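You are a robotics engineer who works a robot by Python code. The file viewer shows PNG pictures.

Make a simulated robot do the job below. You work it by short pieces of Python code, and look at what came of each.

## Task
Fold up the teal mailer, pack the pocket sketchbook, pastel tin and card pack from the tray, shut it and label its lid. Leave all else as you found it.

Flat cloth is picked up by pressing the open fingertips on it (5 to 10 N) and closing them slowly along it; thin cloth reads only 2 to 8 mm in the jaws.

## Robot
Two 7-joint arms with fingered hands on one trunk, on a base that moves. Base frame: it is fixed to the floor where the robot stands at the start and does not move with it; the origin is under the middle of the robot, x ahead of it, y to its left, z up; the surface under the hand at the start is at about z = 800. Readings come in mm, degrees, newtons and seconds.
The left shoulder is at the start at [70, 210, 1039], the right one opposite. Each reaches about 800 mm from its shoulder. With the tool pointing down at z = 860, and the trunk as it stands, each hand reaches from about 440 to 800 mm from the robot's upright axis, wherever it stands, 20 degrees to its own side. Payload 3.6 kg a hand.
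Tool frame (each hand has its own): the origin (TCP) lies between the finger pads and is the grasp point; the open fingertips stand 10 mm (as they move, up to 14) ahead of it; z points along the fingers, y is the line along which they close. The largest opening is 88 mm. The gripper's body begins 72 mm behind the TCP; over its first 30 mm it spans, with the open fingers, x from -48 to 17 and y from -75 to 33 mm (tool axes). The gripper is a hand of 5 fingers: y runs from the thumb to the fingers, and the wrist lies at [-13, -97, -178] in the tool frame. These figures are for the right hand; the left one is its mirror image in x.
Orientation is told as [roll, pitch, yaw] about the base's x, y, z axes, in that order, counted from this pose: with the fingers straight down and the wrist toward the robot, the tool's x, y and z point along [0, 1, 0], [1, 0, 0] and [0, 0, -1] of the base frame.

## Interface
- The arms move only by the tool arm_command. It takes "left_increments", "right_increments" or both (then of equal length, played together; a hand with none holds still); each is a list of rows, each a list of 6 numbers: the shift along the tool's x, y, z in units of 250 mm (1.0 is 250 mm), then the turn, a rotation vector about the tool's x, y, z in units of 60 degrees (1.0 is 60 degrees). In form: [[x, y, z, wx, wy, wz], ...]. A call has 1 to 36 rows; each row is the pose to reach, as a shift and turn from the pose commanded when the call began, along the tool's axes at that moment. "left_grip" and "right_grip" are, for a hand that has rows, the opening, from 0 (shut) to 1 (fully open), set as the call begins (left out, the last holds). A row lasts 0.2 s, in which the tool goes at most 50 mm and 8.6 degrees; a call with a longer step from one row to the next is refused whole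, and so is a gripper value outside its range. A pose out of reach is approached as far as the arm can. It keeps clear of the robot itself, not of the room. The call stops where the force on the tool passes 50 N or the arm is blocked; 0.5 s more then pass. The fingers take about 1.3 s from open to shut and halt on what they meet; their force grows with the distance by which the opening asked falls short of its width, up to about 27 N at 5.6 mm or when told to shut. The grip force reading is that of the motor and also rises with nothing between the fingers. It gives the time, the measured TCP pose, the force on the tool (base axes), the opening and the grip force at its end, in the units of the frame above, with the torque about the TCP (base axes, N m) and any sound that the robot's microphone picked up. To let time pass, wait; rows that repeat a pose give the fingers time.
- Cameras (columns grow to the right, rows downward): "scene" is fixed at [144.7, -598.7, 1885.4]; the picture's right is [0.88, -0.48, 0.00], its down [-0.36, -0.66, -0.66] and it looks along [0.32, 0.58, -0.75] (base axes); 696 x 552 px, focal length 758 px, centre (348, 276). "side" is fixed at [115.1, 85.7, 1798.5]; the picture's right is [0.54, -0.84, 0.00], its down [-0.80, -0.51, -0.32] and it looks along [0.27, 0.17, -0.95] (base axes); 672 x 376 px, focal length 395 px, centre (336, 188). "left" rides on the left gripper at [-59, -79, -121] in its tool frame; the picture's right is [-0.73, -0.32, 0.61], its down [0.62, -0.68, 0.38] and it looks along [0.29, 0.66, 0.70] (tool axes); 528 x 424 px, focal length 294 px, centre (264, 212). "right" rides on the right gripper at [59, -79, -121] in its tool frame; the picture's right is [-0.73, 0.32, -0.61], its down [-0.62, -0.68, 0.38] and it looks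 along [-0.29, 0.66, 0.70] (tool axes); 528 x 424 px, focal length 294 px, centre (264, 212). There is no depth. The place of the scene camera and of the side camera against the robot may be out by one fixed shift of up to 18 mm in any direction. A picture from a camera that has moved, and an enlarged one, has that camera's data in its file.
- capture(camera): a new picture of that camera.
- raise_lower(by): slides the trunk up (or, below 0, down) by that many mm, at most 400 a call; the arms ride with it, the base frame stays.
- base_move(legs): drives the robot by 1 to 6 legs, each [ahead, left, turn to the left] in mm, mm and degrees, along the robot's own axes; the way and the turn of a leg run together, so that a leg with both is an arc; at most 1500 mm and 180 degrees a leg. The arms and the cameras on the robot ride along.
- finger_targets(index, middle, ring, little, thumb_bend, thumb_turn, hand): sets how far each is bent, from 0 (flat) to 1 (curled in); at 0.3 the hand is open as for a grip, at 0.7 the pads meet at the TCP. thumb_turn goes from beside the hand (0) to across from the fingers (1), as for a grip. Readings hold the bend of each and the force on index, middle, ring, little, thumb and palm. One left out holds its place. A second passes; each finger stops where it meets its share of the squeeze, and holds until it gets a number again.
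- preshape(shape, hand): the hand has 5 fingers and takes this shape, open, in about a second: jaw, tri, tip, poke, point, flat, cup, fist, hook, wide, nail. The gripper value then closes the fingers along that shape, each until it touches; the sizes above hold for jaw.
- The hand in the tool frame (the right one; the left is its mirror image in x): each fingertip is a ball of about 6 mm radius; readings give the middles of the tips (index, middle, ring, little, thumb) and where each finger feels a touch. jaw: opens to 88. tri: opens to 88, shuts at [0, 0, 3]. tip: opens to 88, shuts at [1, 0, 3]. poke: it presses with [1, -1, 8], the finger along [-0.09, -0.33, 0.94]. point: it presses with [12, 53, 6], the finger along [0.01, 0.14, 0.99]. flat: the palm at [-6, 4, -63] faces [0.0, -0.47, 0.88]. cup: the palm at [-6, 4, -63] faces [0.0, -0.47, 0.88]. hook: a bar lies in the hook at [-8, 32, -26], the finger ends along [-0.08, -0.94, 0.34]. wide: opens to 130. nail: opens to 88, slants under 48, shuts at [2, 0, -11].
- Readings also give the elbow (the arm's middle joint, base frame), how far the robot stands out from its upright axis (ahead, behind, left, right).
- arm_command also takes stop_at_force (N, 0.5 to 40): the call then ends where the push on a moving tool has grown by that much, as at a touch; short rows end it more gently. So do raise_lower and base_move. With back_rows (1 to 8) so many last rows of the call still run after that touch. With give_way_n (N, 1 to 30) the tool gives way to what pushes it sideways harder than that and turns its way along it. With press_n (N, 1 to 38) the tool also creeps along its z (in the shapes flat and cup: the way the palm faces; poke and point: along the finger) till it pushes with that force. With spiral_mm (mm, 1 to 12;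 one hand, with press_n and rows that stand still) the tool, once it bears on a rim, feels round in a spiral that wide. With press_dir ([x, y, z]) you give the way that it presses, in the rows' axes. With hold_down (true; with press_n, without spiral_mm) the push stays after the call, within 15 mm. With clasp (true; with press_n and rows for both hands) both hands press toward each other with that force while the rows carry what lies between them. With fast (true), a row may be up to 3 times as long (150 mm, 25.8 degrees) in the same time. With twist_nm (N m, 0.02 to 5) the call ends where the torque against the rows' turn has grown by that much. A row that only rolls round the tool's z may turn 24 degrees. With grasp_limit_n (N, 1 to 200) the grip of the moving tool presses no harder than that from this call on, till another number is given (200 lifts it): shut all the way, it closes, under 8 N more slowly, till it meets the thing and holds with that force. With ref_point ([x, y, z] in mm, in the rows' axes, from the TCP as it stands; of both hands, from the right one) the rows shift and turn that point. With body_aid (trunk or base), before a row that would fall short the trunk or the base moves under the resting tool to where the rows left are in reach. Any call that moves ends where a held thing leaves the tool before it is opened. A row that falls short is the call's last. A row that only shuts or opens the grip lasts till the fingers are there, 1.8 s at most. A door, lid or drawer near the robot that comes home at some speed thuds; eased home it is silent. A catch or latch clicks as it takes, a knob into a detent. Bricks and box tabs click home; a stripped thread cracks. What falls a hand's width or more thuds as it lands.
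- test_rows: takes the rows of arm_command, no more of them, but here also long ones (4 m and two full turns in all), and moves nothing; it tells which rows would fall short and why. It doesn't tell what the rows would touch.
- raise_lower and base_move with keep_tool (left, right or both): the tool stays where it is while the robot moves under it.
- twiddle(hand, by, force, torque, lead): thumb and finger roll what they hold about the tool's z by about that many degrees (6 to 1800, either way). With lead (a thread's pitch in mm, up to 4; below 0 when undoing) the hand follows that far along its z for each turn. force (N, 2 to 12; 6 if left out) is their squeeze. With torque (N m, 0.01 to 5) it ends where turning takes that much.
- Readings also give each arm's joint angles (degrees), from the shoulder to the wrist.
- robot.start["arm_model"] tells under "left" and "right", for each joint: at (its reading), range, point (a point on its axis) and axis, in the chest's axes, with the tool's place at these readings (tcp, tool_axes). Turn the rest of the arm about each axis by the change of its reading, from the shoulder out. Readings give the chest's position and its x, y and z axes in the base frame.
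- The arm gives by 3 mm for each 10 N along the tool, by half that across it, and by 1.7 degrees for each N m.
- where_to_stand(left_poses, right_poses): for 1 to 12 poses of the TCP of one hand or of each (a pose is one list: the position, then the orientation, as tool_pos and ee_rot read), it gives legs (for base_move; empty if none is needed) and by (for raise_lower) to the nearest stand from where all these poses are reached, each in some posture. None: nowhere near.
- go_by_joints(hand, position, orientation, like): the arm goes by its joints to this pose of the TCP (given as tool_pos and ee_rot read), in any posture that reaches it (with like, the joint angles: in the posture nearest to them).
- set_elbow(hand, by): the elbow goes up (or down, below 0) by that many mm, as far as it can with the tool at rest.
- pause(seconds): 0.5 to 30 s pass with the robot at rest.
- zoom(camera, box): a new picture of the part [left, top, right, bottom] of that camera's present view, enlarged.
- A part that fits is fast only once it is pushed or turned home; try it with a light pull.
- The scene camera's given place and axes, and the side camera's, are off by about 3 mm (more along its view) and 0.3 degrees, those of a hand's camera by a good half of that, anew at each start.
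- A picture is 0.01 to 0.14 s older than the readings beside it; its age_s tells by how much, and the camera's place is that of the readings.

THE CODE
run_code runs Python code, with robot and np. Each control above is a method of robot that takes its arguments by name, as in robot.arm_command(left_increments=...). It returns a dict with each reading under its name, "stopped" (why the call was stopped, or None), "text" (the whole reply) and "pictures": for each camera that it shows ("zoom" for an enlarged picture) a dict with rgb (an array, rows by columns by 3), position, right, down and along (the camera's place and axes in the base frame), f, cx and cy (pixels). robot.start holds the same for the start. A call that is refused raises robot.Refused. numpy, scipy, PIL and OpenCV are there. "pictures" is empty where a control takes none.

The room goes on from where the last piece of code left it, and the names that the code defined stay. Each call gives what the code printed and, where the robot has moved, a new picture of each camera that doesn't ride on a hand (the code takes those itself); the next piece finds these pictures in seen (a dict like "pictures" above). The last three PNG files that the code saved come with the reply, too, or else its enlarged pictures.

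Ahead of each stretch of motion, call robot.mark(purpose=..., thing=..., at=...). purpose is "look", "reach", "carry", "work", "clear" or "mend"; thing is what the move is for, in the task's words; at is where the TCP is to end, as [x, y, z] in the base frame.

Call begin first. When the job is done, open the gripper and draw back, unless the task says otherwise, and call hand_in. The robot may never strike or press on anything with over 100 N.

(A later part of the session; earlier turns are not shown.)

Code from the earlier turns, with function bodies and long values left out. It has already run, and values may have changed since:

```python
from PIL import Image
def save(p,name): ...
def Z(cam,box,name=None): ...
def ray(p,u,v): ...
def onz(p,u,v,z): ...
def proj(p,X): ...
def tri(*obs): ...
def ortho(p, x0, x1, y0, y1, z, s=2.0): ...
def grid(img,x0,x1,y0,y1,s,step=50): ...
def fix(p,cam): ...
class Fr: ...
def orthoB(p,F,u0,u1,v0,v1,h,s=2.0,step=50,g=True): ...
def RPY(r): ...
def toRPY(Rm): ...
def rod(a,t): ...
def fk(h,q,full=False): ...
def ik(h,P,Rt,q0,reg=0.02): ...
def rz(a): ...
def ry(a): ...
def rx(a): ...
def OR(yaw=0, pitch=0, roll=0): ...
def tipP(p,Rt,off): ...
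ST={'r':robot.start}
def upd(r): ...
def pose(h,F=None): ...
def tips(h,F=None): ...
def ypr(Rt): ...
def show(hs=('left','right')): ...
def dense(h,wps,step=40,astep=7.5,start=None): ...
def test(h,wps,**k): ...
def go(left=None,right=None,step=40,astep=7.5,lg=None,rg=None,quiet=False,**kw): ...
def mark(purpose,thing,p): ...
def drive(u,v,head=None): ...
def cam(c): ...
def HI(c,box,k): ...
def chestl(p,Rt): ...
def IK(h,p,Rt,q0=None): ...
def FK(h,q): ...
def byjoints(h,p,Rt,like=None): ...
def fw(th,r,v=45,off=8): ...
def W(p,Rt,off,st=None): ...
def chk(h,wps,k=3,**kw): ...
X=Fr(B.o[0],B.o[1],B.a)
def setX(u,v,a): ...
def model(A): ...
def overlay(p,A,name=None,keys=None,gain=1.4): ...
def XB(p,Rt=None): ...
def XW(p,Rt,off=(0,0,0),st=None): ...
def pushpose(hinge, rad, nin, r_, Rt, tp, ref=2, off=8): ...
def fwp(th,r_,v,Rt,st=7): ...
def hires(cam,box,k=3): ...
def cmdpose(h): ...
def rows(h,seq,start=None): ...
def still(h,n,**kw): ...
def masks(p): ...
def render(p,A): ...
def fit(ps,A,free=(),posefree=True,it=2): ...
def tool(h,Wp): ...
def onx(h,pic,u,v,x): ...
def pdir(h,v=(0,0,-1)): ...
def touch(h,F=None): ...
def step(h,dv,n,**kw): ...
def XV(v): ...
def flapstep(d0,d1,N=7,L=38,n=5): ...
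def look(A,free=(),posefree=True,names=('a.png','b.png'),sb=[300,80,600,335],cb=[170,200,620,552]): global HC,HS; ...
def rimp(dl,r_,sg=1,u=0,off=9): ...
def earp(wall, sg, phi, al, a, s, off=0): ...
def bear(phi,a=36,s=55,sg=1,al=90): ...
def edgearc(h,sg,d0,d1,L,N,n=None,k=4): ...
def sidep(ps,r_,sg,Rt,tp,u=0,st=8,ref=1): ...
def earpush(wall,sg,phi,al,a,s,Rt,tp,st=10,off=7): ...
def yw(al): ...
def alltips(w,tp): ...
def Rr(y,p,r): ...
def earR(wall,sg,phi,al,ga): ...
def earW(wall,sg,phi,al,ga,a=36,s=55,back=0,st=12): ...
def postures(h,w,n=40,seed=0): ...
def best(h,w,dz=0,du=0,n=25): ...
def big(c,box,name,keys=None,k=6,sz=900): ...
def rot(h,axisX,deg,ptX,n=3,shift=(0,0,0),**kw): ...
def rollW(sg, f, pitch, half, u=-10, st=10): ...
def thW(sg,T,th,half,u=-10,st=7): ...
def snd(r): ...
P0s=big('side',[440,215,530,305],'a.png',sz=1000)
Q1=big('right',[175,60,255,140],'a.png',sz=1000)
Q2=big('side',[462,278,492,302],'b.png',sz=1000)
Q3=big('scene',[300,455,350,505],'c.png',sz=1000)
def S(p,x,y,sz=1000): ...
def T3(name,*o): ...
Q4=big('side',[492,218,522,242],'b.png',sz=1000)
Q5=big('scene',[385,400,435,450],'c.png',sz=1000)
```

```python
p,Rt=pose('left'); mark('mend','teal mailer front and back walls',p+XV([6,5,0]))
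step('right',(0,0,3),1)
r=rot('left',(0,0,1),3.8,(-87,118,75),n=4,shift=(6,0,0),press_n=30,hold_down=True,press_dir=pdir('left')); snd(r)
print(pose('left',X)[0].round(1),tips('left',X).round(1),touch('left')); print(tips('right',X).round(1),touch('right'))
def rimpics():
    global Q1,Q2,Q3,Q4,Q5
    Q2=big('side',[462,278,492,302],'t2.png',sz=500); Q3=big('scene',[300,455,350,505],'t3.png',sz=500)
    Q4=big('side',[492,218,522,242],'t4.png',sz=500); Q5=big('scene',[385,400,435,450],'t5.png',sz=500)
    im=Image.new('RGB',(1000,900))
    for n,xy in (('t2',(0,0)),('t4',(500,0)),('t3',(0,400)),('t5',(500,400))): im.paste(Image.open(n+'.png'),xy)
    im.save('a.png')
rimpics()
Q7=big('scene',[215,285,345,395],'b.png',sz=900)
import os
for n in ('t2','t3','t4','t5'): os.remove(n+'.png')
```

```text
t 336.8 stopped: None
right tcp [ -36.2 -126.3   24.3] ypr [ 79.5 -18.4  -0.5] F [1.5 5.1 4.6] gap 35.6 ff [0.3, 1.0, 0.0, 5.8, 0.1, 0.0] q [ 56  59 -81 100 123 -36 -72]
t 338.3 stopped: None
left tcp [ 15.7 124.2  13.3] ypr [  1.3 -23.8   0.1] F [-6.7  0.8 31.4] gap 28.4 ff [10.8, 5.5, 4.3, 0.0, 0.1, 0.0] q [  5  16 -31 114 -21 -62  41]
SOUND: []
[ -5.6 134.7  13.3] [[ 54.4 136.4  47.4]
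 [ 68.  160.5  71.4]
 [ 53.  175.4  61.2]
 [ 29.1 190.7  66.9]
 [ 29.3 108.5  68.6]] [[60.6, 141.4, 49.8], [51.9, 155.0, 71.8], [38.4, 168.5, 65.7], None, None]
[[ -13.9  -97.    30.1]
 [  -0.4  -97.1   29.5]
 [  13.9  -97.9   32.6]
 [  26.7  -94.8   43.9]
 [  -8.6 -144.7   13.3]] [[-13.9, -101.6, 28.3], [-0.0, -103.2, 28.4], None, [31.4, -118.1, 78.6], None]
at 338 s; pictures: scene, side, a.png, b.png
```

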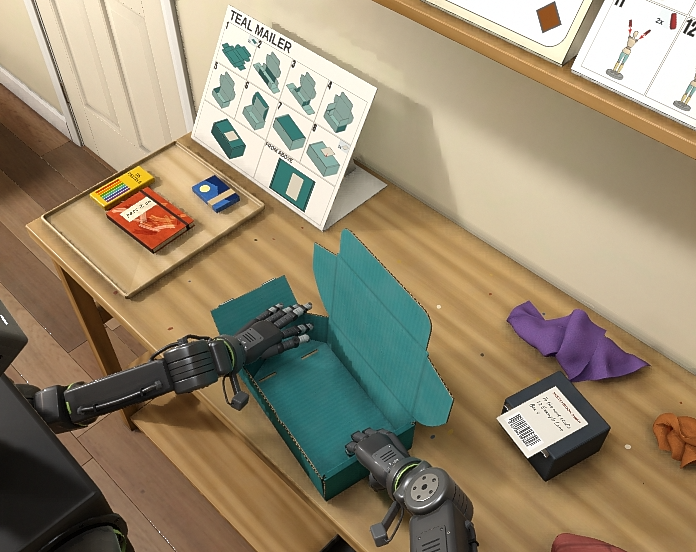

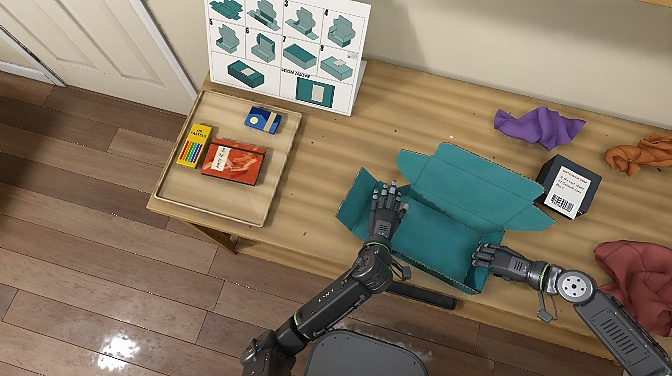

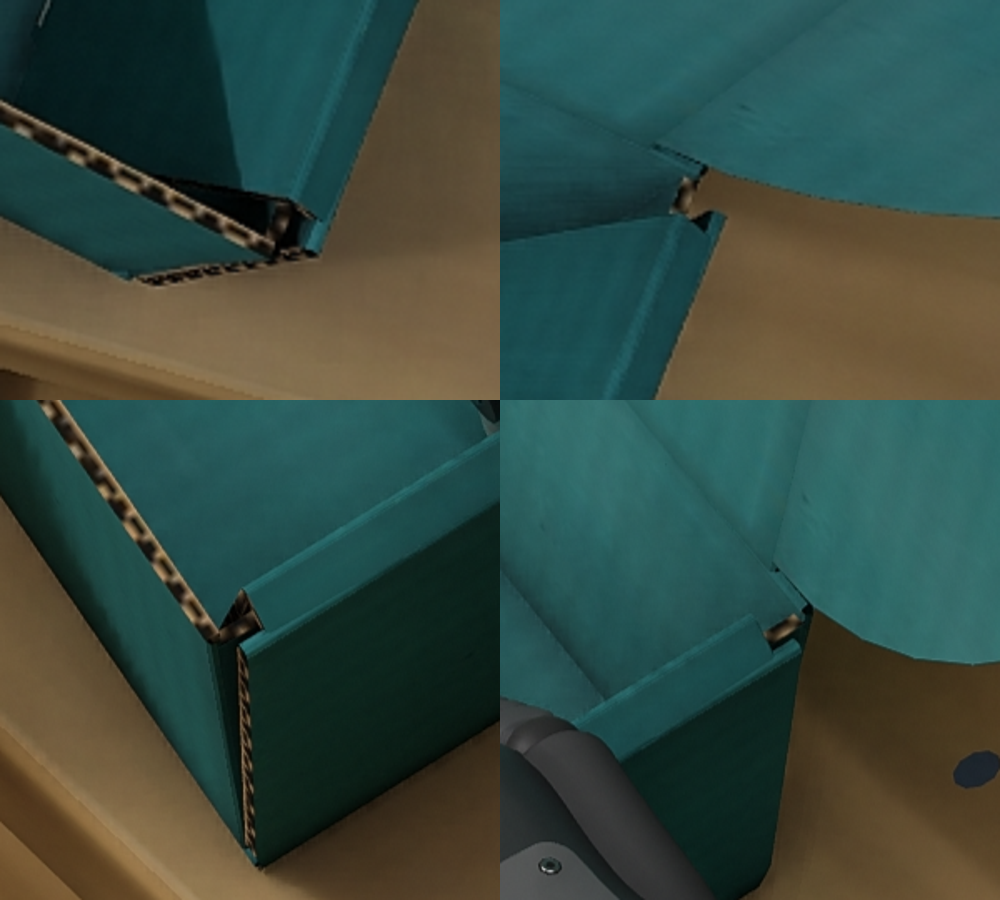

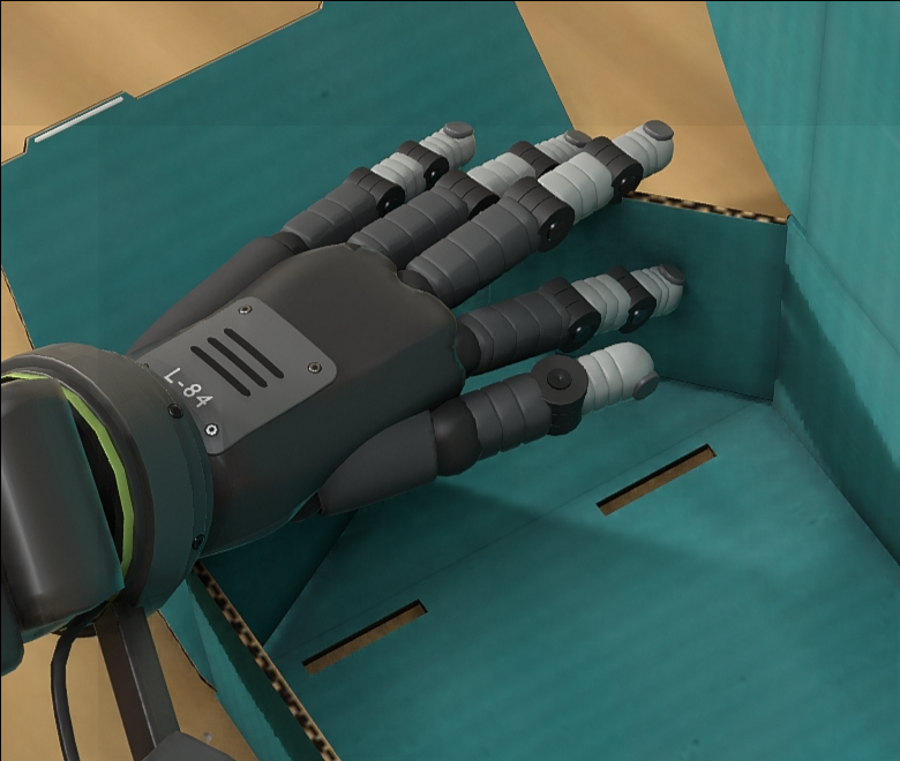

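```python
r=upd(robot.finger_targets(index=0.17,hand='left')); show(('left',))
r=rot('left',(0,0,1),2.0,(-83,118,75),n=3,shift=(0,0,0),press_n=32,hold_down=True,press_dir=pdir('left')); snd(r)
print(pose('left',X)[0].round(1),tips('left',X).round(1),touch('left')); print(tips('right',X).round(1),touch('right'))
rimpics()
Q7=big('scene',[215,285,345,395],'b.png',sz=900)
for n in ('t2','t3','t4','t5'): os.remove(n+'.png')
```

```text
t 339.8 stopped: None
left tcp [ 16.7 124.8  14.1] ypr [  1.8 -23.7   0.2] F [-5.2  1.9 31.4] gap 27.3 ff [7.0, 5.6, 4.4, 0.0, 0.1, 0.0] q [  5  16 -31 114 -21 -62  41]
t 341.1 stopped: None
left tcp [ 15.3 126.6  12.9] ypr [  3.1 -23.5   0.4] F [-3.8 -0.8 31.1] gap 27.0 ff [8.0, 6.3, 1.7, 0.1, 0.0, 0.0] q [  5  15 -31 114 -22 -63  42]
SOUND: []
[ -6.4 137.   12.9] [[ 53.9 137.8  48.5]
 [ 67.1 164.8  71.9]
 [ 51.3 178.3  61. ]
 [ 26.7 194.   66.4]
 [ 29.7 111.7  67.9]] [[60.9, 142.7, 49.2], [51.9, 159.7, 70.4], [41.0, 173.5, 63.4], None, None]
[[ -13.7  -96.5   28.4]
 [   0.3  -96.7   29.7]
 [  14.1  -97.8   32.9]
 [  26.3  -95.1   44.1]
 [  -8.3 -144.6   13.5]] [[-13.8, -102.5, 27.0], [0.3, -102.0, 27.1], None, [31.1, -117.6, 77.1], None]
at 341 s; pictures: scene, side, a.png, b.png
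```

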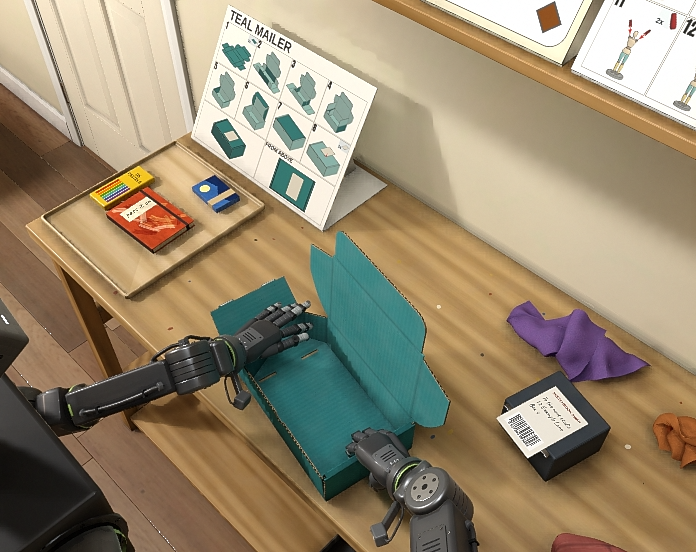

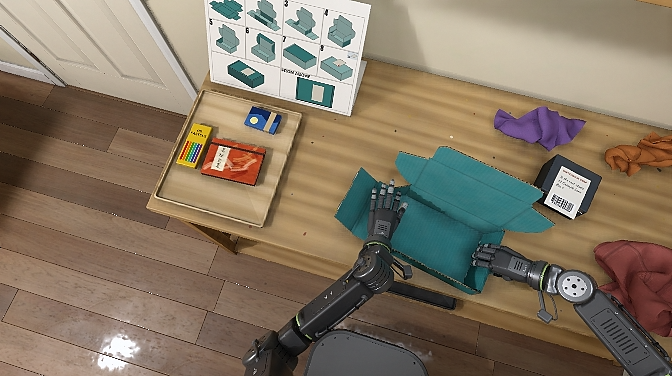

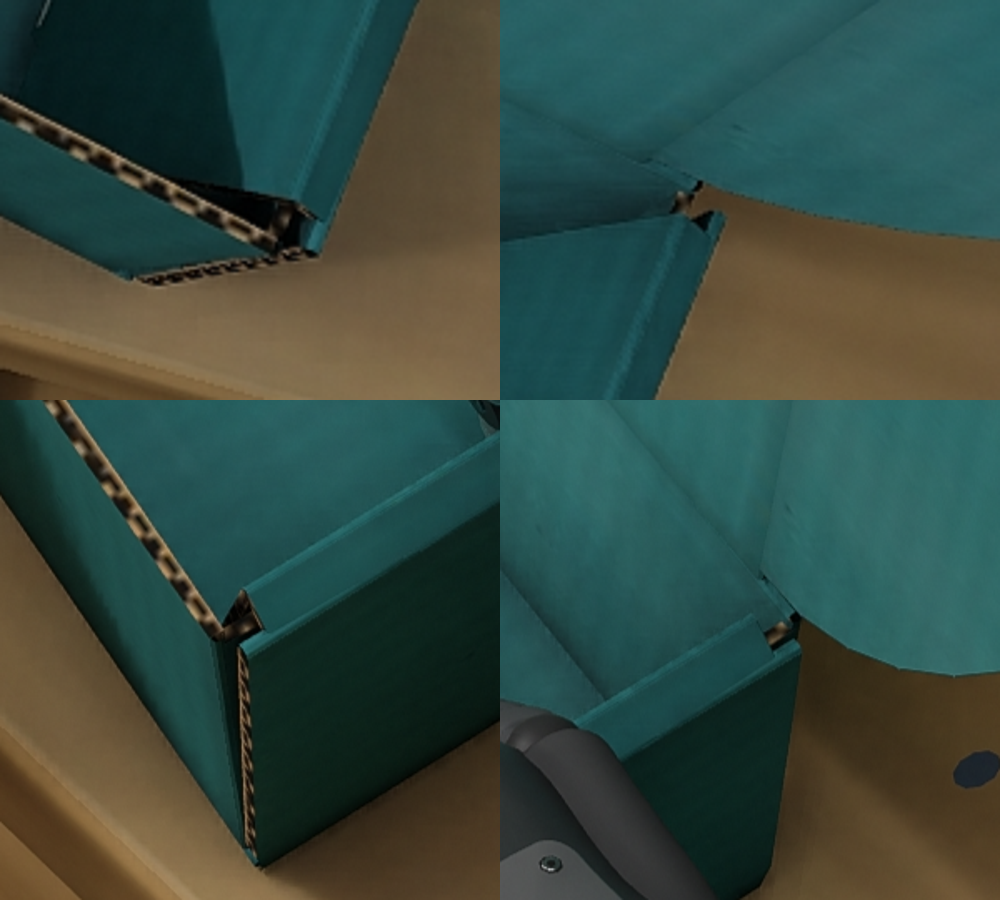

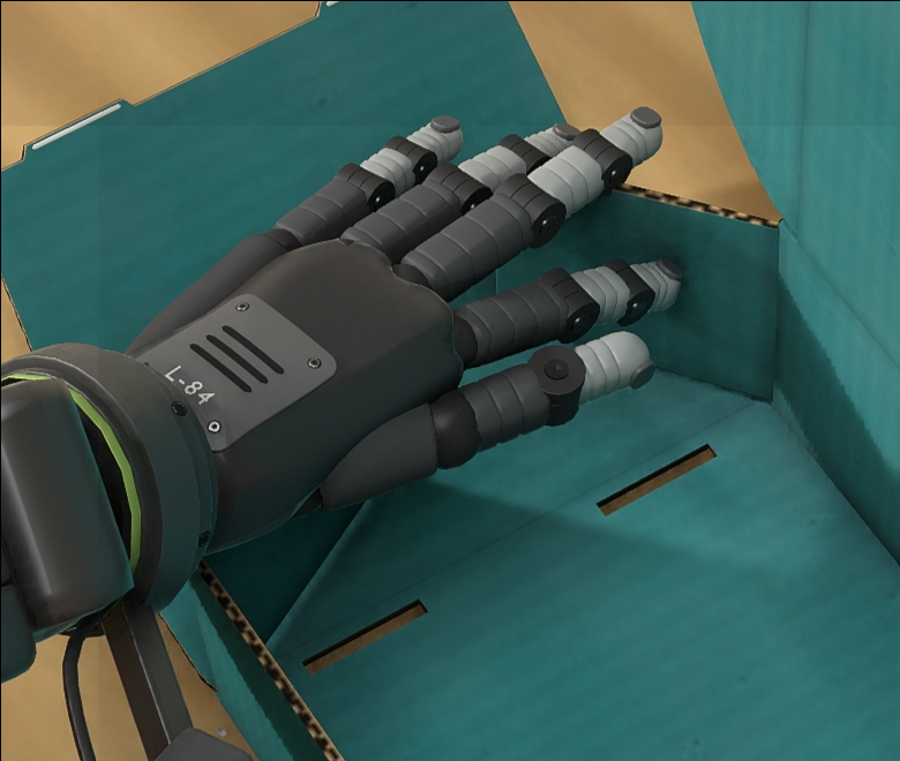

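```python
p,Rt=pose('right'); mark('work','teal mailer right wall',p+[0,0,-4])
r=still('right',1,right_grip=0,grasp_limit_n=14); snd(r); print(tips('right',X).round(1),touch('right'))
r=still('right',8,press_n=28,press_dir=pdir('right')); snd(r); print(tips('right',X).round(1),touch('right'))
rimpics()
P2s=big('side',[440,215,530,305],'b.png',sz=1000)
for n in ('t2','t3','t4','t5'): os.remove(n+'.png')
```

```text
t 343.4 stopped: None
right tcp [ -36.4 -127.7   25.2] ypr [ 80.  -17.9  -0.8] F [1.7 5.1 5.7] gap 20.5 ff [5.5, 0.0, 0.1, 11.5, 9.2, 0.1] q [ 56  59 -82 100 122 -37 -71]
SOUND: []
[[ -13.5 -106.1   27.3]
 [   0.2 -103.6   28.7]
 [  14.3 -104.    32.7]
 [  28.   -92.7   45.9]
 [  -8.3 -130.1   21.5]] [[-17.9, -118.5, 78.2], None, None, [31.2, -117.5, 80.0], [-7.5, -125.6, 20.7]]
t 345.8 stopped: None
right tcp [ -36.1 -126.6   22.5] ypr [ 79.9 -17.4  -1.4] F [ 1.1  2.9 27.2] gap 18.1 ff [13.2, 0.0, 0.1, 15.6, 16.6, 0.0] q [ 56  58 -82 100 122 -36 -71]
SOUND: []
[[ -12.9 -106.2   25.2]
 [   0.4 -105.3   26.1]
 [  13.9 -105.8   29.1]
 [  27.2  -92.    44.5]
 [  -8.4 -127.6   18.2]] [[-17.5, -116.1, 78.0], None, None, [30.3, -116.5, 78.3], [-8.3, -124.8, 18.4]]
at 346 s; pictures: scene, side, a.png, b.png
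```

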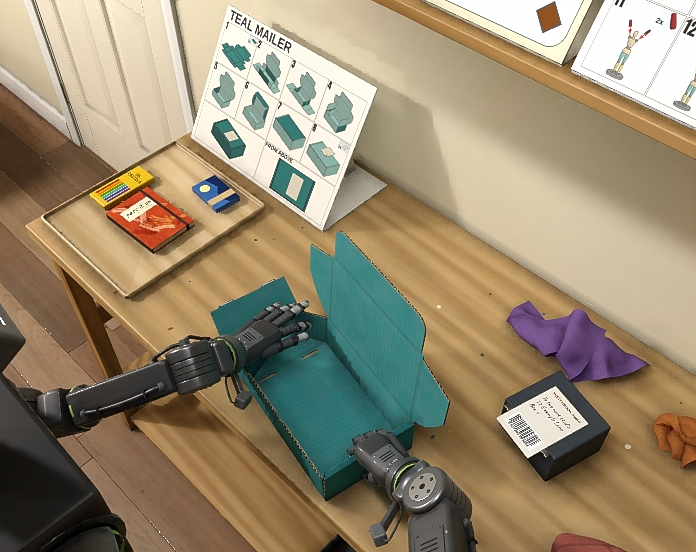

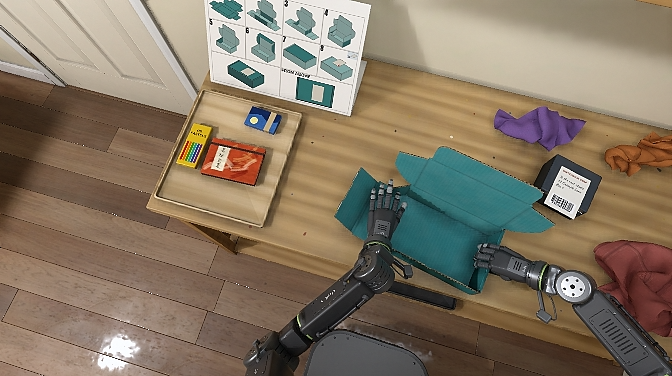

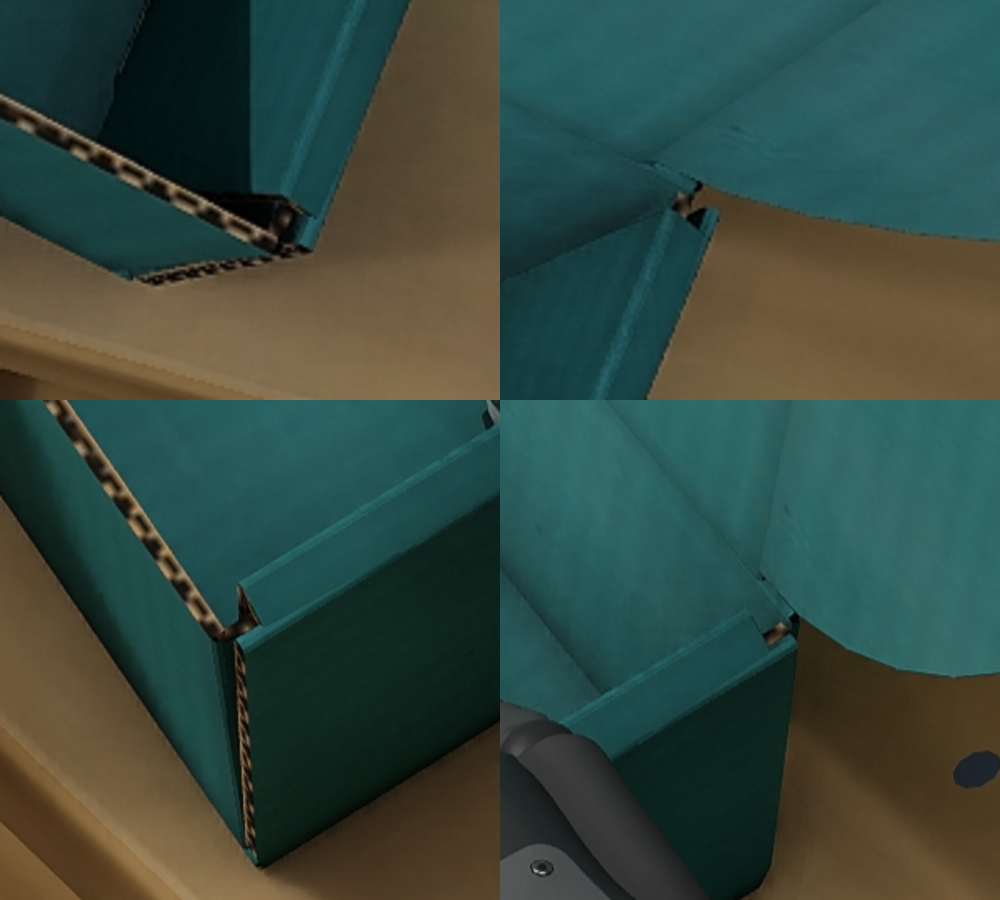

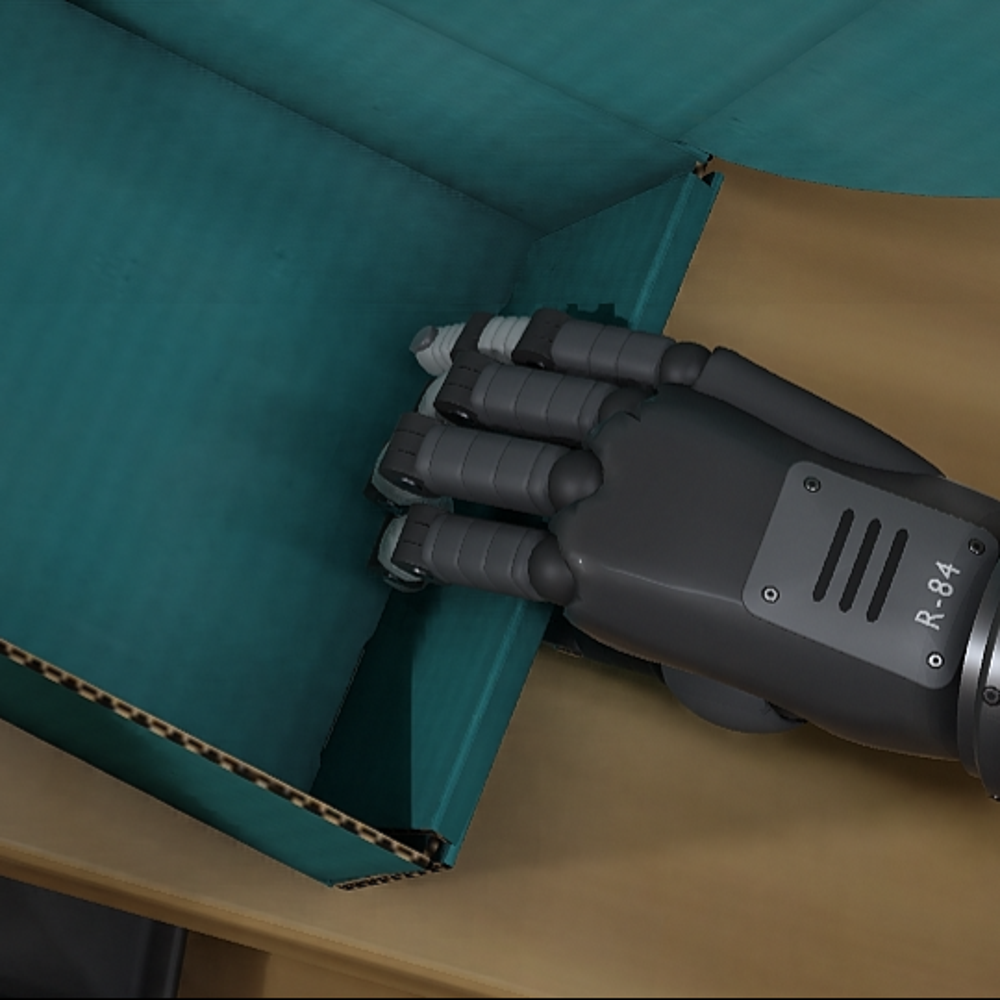

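```python
Q8=big('scene',[255,340,325,390],'a.png',sz=1260)
Q9=big('side',[455,258,490,295],'b.png',sz=1000)
Q10=big('scene',[215,280,265,320],'c.png',sz=1000)
```

```text
at 346 s; pictures: a.png, b.png, c.png
```

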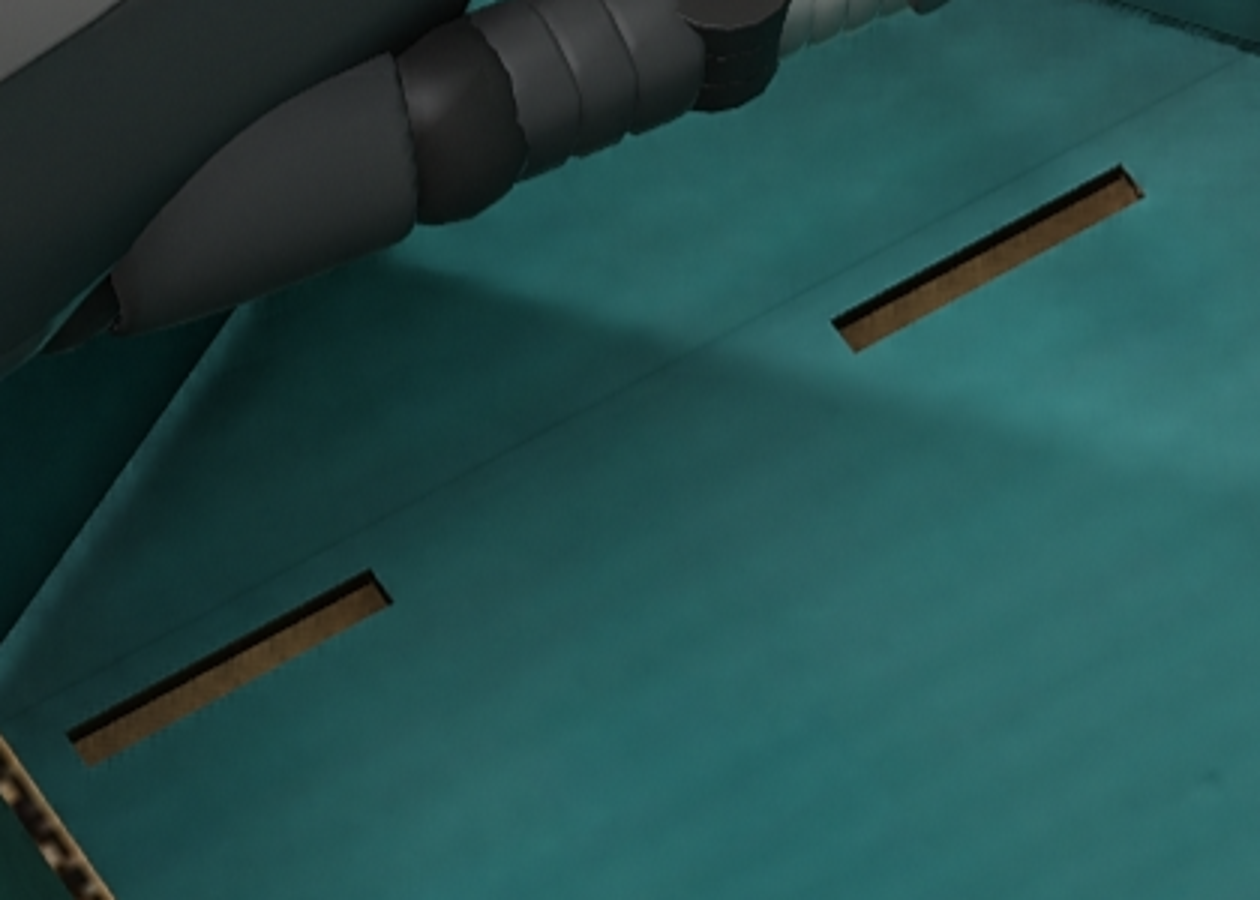

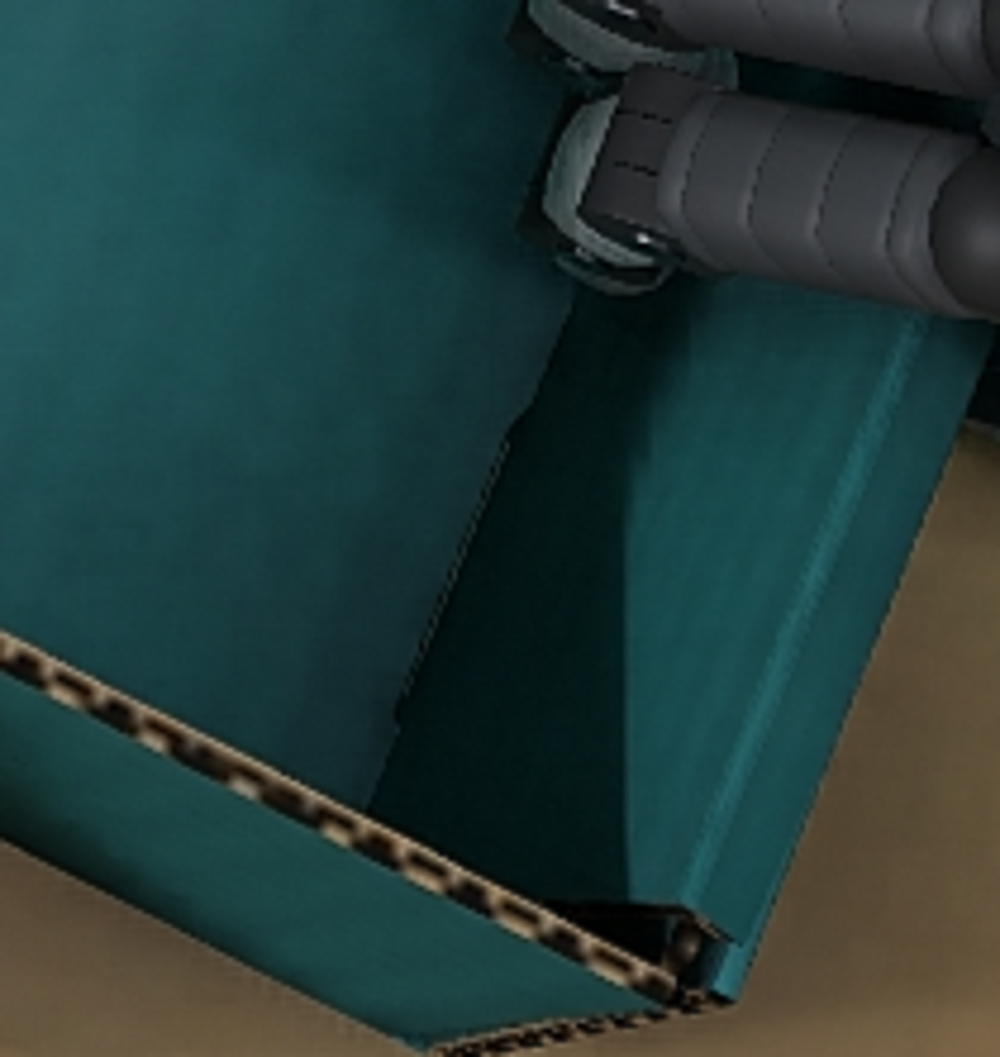

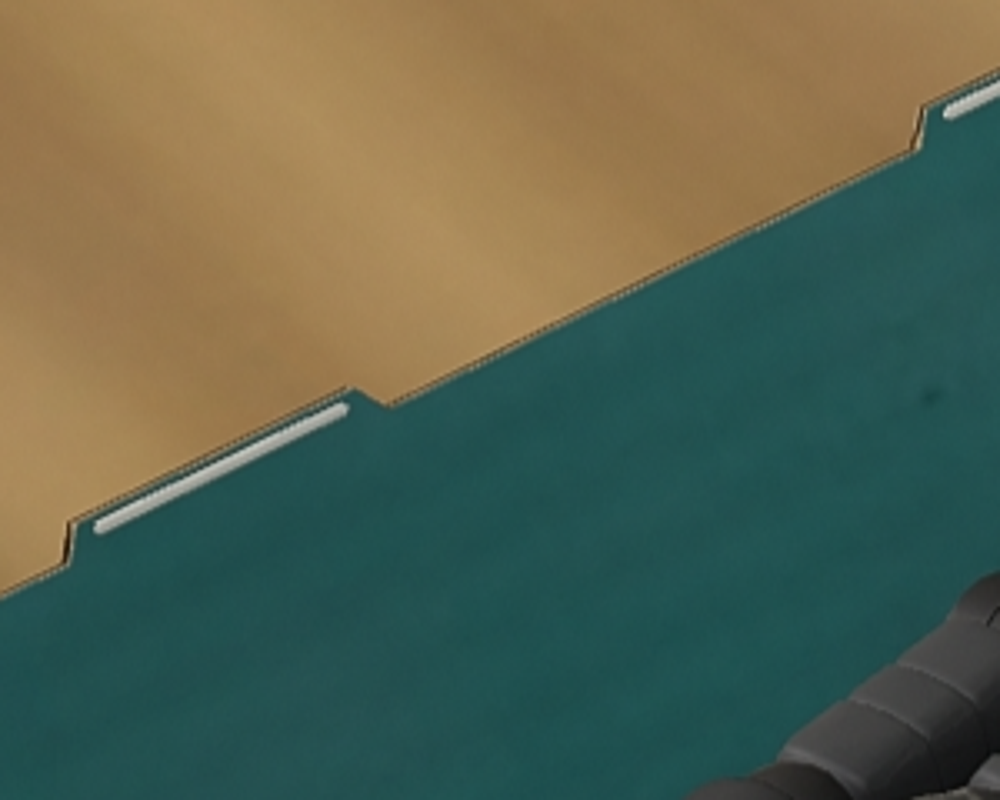

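```python
def OZ(o,z): return X.l(onz(*o,800+z)).round(1)
for n,xy in dict(slot_out_a=(68,735),slot_out_b=(370,570),slot_in_a=(90,767),slot_in_b=(393,602),s2_out_a=(831,321),s2_out_b=(1120,165),s2_in_a=(855,352),s2_in_b=(1143,196),cr1=(300,563),cr2=(800,293),cr3=(1200,80)).items(): print(n,OZ(S(Q8,*xy,sz=1260),3))
print('tab now',OZ(S(Q9,505,445),4),OZ(S(Q9,405,695),4),'edge',OZ(S(Q9,530,400),7),OZ(S(Q9,398,732),7))
print('before: slot inner',OZ(S(P0s,386,645),3),OZ(S(P0s,334,776),3),' wall foot',OZ(S(P0s,394,648),3),OZ(S(P0s,341,779),3))
im=Image.fromarray(np.clip(np.asarray(P0s['rgb']).astype(float)*2.2,0,255).astype('uint8')); k=im.size[0]/1000
im.crop((int(290*k),int(600*k),int(470*k),int(900*k))).resize((720,1200),Image.BICUBIC).save('a.png')
```

```text
slot_out_a [-60.5 117.1   3. ]
slot_out_b [-27.6 117.6   3. ]
slot_in_a [-60.5 112.9   3. ]
slot_in_b [-27.6 113.3   3. ]
s2_out_a [ 23.6 118.2   3. ]
s2_out_b [ 56.4 118.5   3. ]
s2_in_a [ 23.7 113.8   3. ]
s2_in_b [ 56.4 114.1   3. ]
cr1 [-32.7 122.    3. ]
cr2 [ 22.8 122.6   3. ]
cr3 [ 68.3 122.8   3. ]
tab now [ -30.7 -111.     4. ] [ -54.5 -111.2    4. ] edge [ -26.8 -110.8    7. ] [ -58.4 -111.1    7. ]
before: slot inner [ -26.8 -115.3    3. ] [ -58.9 -115.6    3. ]  wall foot [ -26.6 -117.2    3. ] [ -58.8 -117.2    3. ]
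at 346 s; pictures: a.png
```

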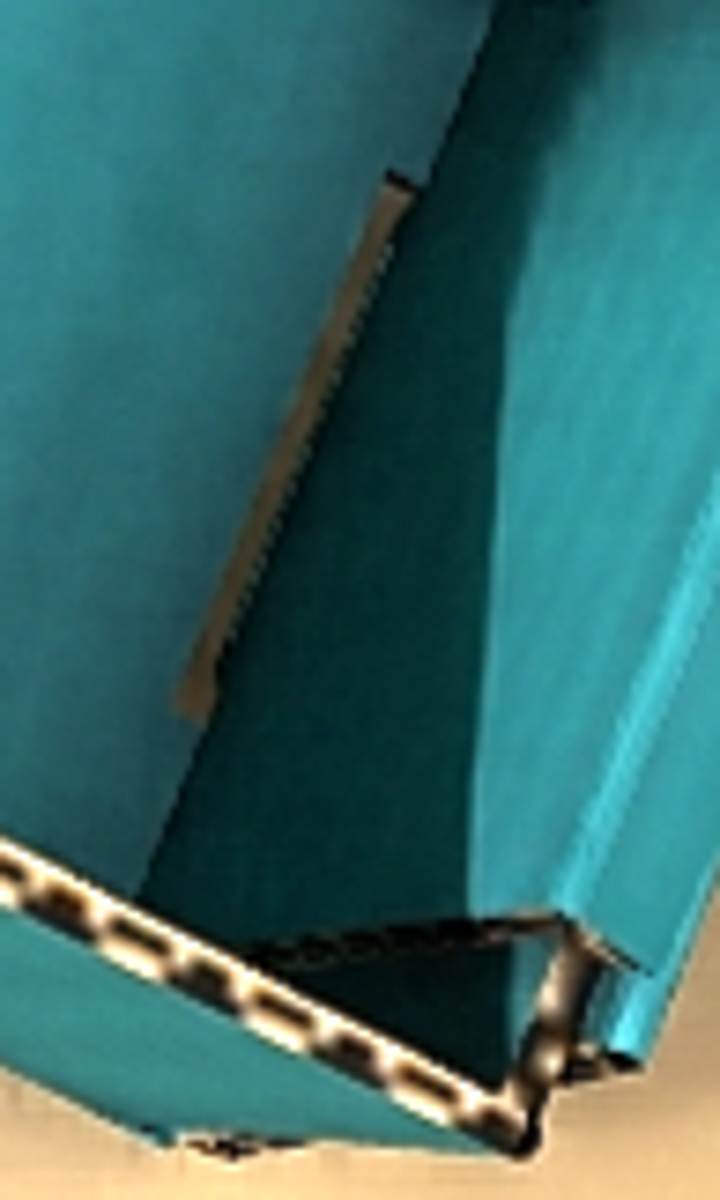

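```python
r=step('right',(0,0,14),3,grasp_limit_n=7); snd(r)
r=still('right',4,right_grip=0); snd(r); print(pose('right',X)[0].round(1),tips('right',X).round(1),touch('right'))
Q9=big('side',[455,258,490,295],'b.png',sz=800)
print(ST['r']['right_finger_force'])
```

```text
t 347.1 stopped: None
right tcp [ -34.9 -127.6   24.6] ypr [ 79.6 -17.9  -0.5] F [ 1.   3.8 -1. ] gap 19.9 ff [3.6, 0.0, 1.0, 4.4, 5.1, 0.0] q [ 56  59 -81 100 122 -37 -70]
SOUND: []
t 348.6 stopped: None
right tcp [ -34.9 -127.5   24.8] ypr [ 79.6 -18.   -0.5] F [0.8 3.9 1.5] gap 19.5 ff [3.4, 0.1, 0.9, 5.8, 5.1, 0.0] q [ 56  59 -81 100 122 -37 -71]
SOUND: []
[  -6.8 -122.    24.8] [[ -11.7 -104.4   27.1]
 [   1.2 -102.8   28.6]
 [  15.7 -104.9   29.8]
 [  29.7  -92.7   45.2]
 [  -6.4 -128.7   21. ]] [[-15.1, -117.0, 78.4], None, [16.4, -110.5, 30.0], [32.3, -117.2, 77.7], [-6.5, -124.5, 20.8]]
7.4
at 349 s; pictures: scene, side, b.png
```

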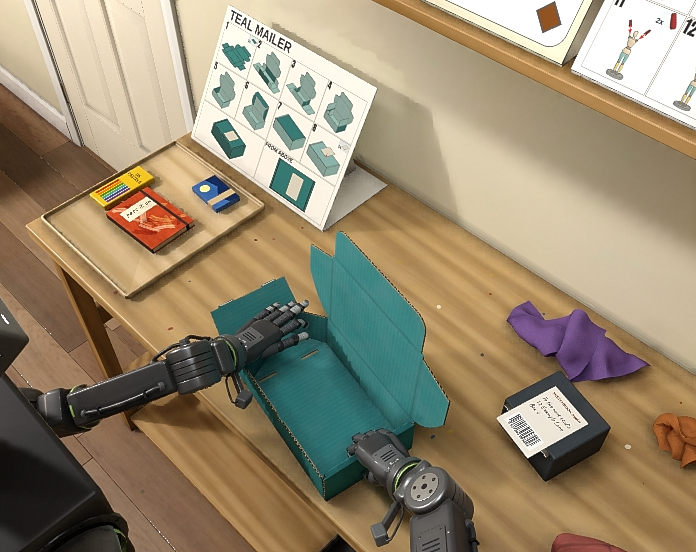

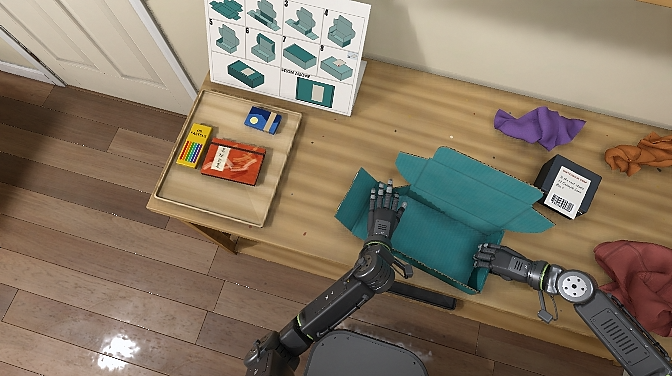

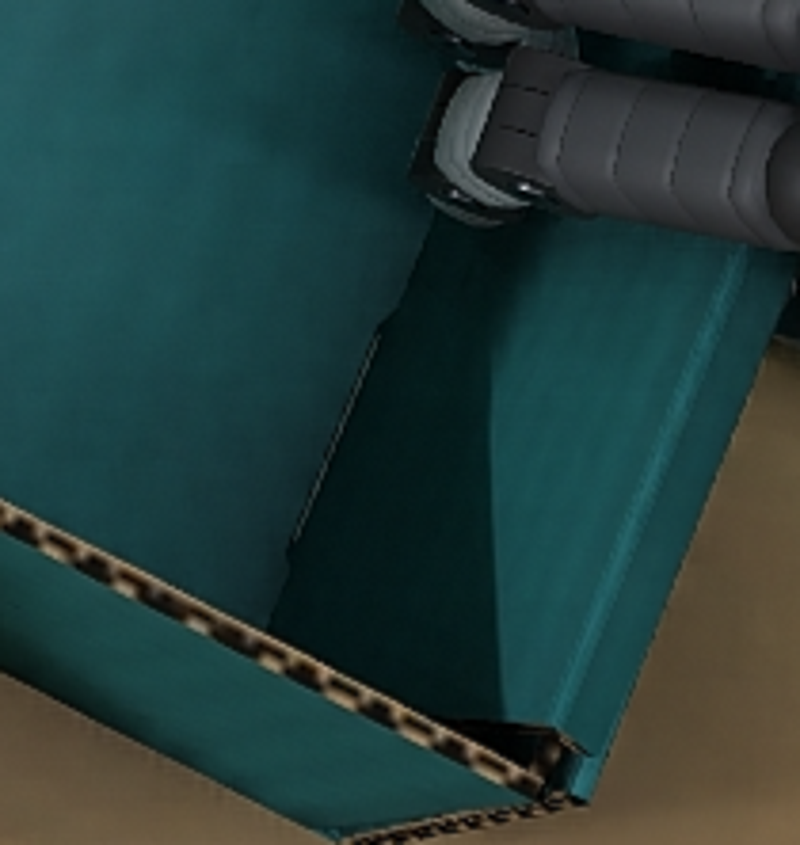

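```python
p,Rt=pose('right'); v=Rt.T@np.array([0,0,8.])/250
r=upd(robot.arm_command(right_increments=[np.r_[v*min(1,(i+1)/3),0,0,0].tolist() for i in range(7)],right_grip=0)); show(('right',)); snd(r)
print(pose('right',X)[0].round(1),tips('right',X).round(1),touch('right'))
Q9=big('side',[455,258,490,295],'b.png',sz=800)
print(ST['r']['right_finger_force'])
```

```text
t 350.7 stopped: None
right tcp [ -38.  -126.    32.2] ypr [ 79.5 -18.   -0.4] F [ 1.   4.  -2.8] gap 19.6 ff [2.9, 0.1, 1.2, 3.3, 4.3, 0.1] q [ 56  59 -81 101 122 -37 -69]
SOUND: []
[ -10.1 -121.1   32.2] [[ -15.  -103.5   34.5]
 [  -2.1 -102.    36. ]
 [  12.4 -104.1   37.2]
 [  26.4  -91.9   52.6]
 [ -10.8 -129.1   28.2]] [[-19.0, -113.7, 82.3], None, [13.0, -110.0, 36.5], [30.0, -115.3, 84.2], [-10.4, -122.9, 27.8]]
7.2
at 351 s; pictures: scene, side, b.png
```

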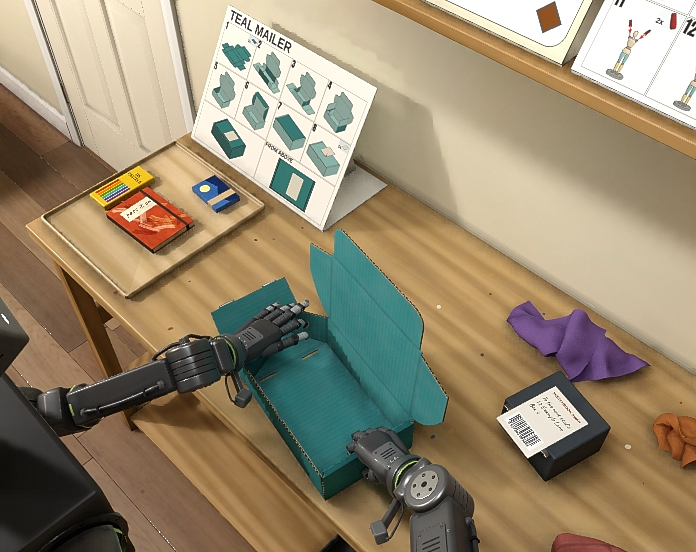

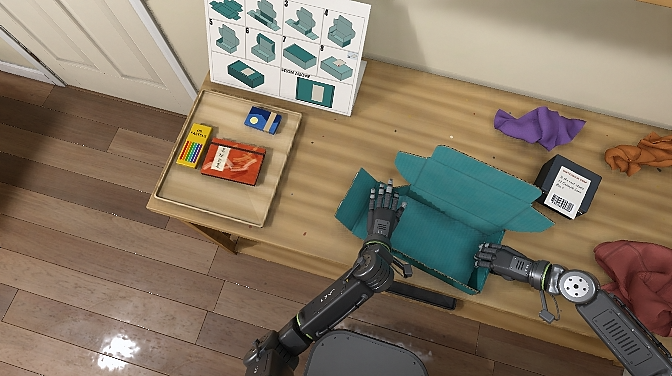

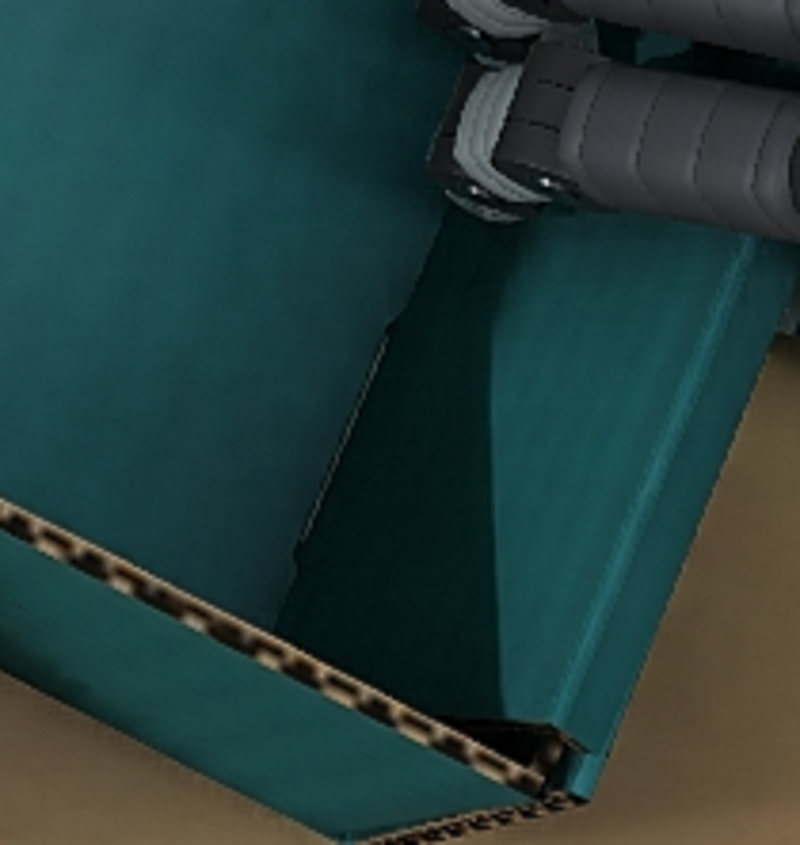

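```python
r=rot('right',(1,0,0),-10,(-10,-118,32),n=4,shift=(3,-1,-7)); snd(r)
r=still('right',4); snd(r)
print(pose('right',X)[0].round(1),tips('right',X).round(1),touch('right'))
Q9=big('side',[455,258,490,295],'b.png',sz=800)
print(ST['r']['right_finger_force'])
```

```text
t 352.2 stopped: None
right tcp [ -35.1 -130.    24.9] ypr [79.  -8.7 -0.3] F [-2.2 -0.7  0.5] gap 18.4 ff [1.4, 0.0, 0.6, 0.0, 3.4, 0.0] q [ 64  57 -87 102 108 -39 -54]
SOUND: []
t 353.4 stopped: None
right tcp [ -34.8 -129.9   24.9] ypr [79.  -8.7 -0.3] F [-3.1 -0.6  0.2] gap 18.4 ff [1.4, 0.0, 0.6, 0.0, 3.4, 0.1] q [ 64  57 -87 102 108 -39 -54]
SOUND: []
[  -6.2 -124.3   24.9] [[ -11.  -108.1   24. ]
 [   2.  -104.9   25.6]
 [  17.1 -108.3   29. ]
 [  28.3  -92.6   40.7]
 [  -7.9 -129.1   23.1]] [[-10.8, -111.5, 24.5], None, [17.0, -112.3, 27.7], None, [-7.5, -124.7, 23.1]]
7.2
at 353 s; pictures: scene, side, b.png
```

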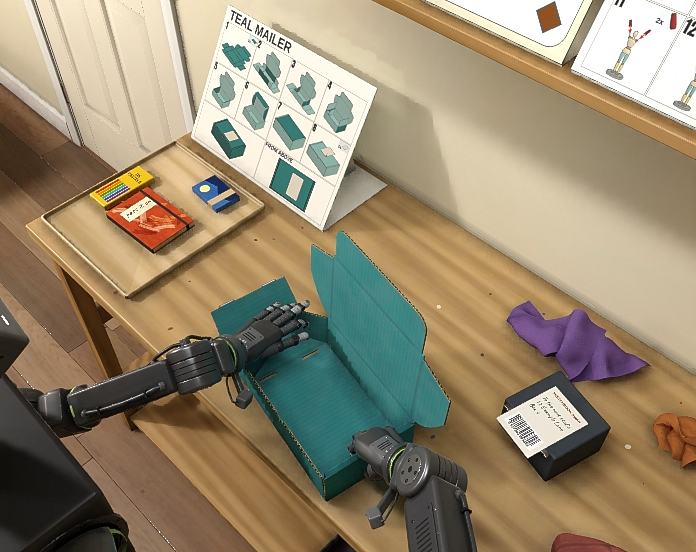

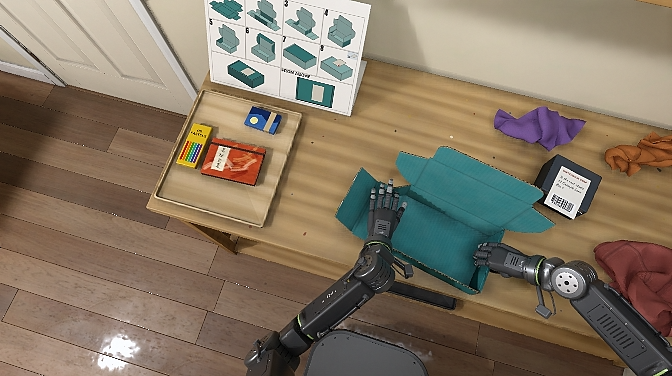

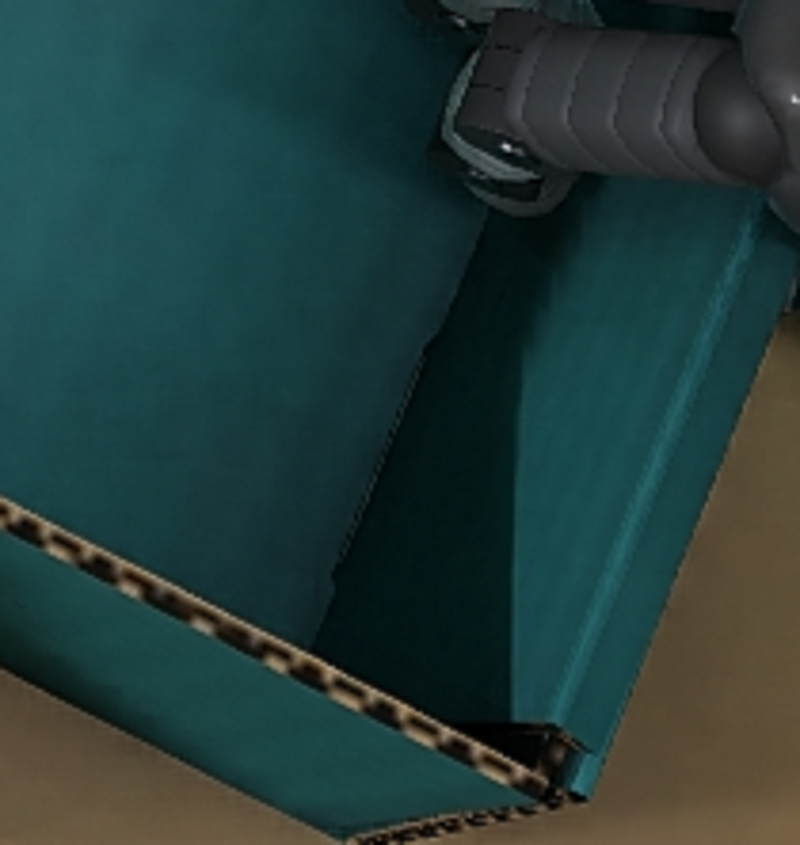

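```python
r=still('right',6,right_grip=0,grasp_limit_n=13); snd(r)
print(pose('right',X)[0].round(1),tips('right',X).round(1),touch('right'))
Q9=big('side',[455,258,490,295],'b.png',sz=800)
print(ST['r']['right_finger_force'])
```

```text
t 354.7 stopped: None
right tcp [ -35.  -131.4   26.2] ypr [79.  -8.6 -0.3] F [-1.4 -3.4  0. ] gap 15.3 ff [3.8, 0.2, 1.2, 0.2, 9.3, 0.0] q [ 64  57 -87 102 108 -39 -54]
SOUND: []
[  -6.1 -125.9   26.2] [[ -10.4 -112.6   26. ]
 [   2.7 -110.5   28.3]
 [  17.2 -110.5   28. ]
 [  28.4  -94.1   41.9]
 [  -6.1 -129.8   24.7]] [[-11.3, -115.3, 25.5], None, [17.4, -115.0, 29.0], None, [-6.3, -125.1, 24.0]]
13.2
at 355 s; pictures: scene, side, b.png
```

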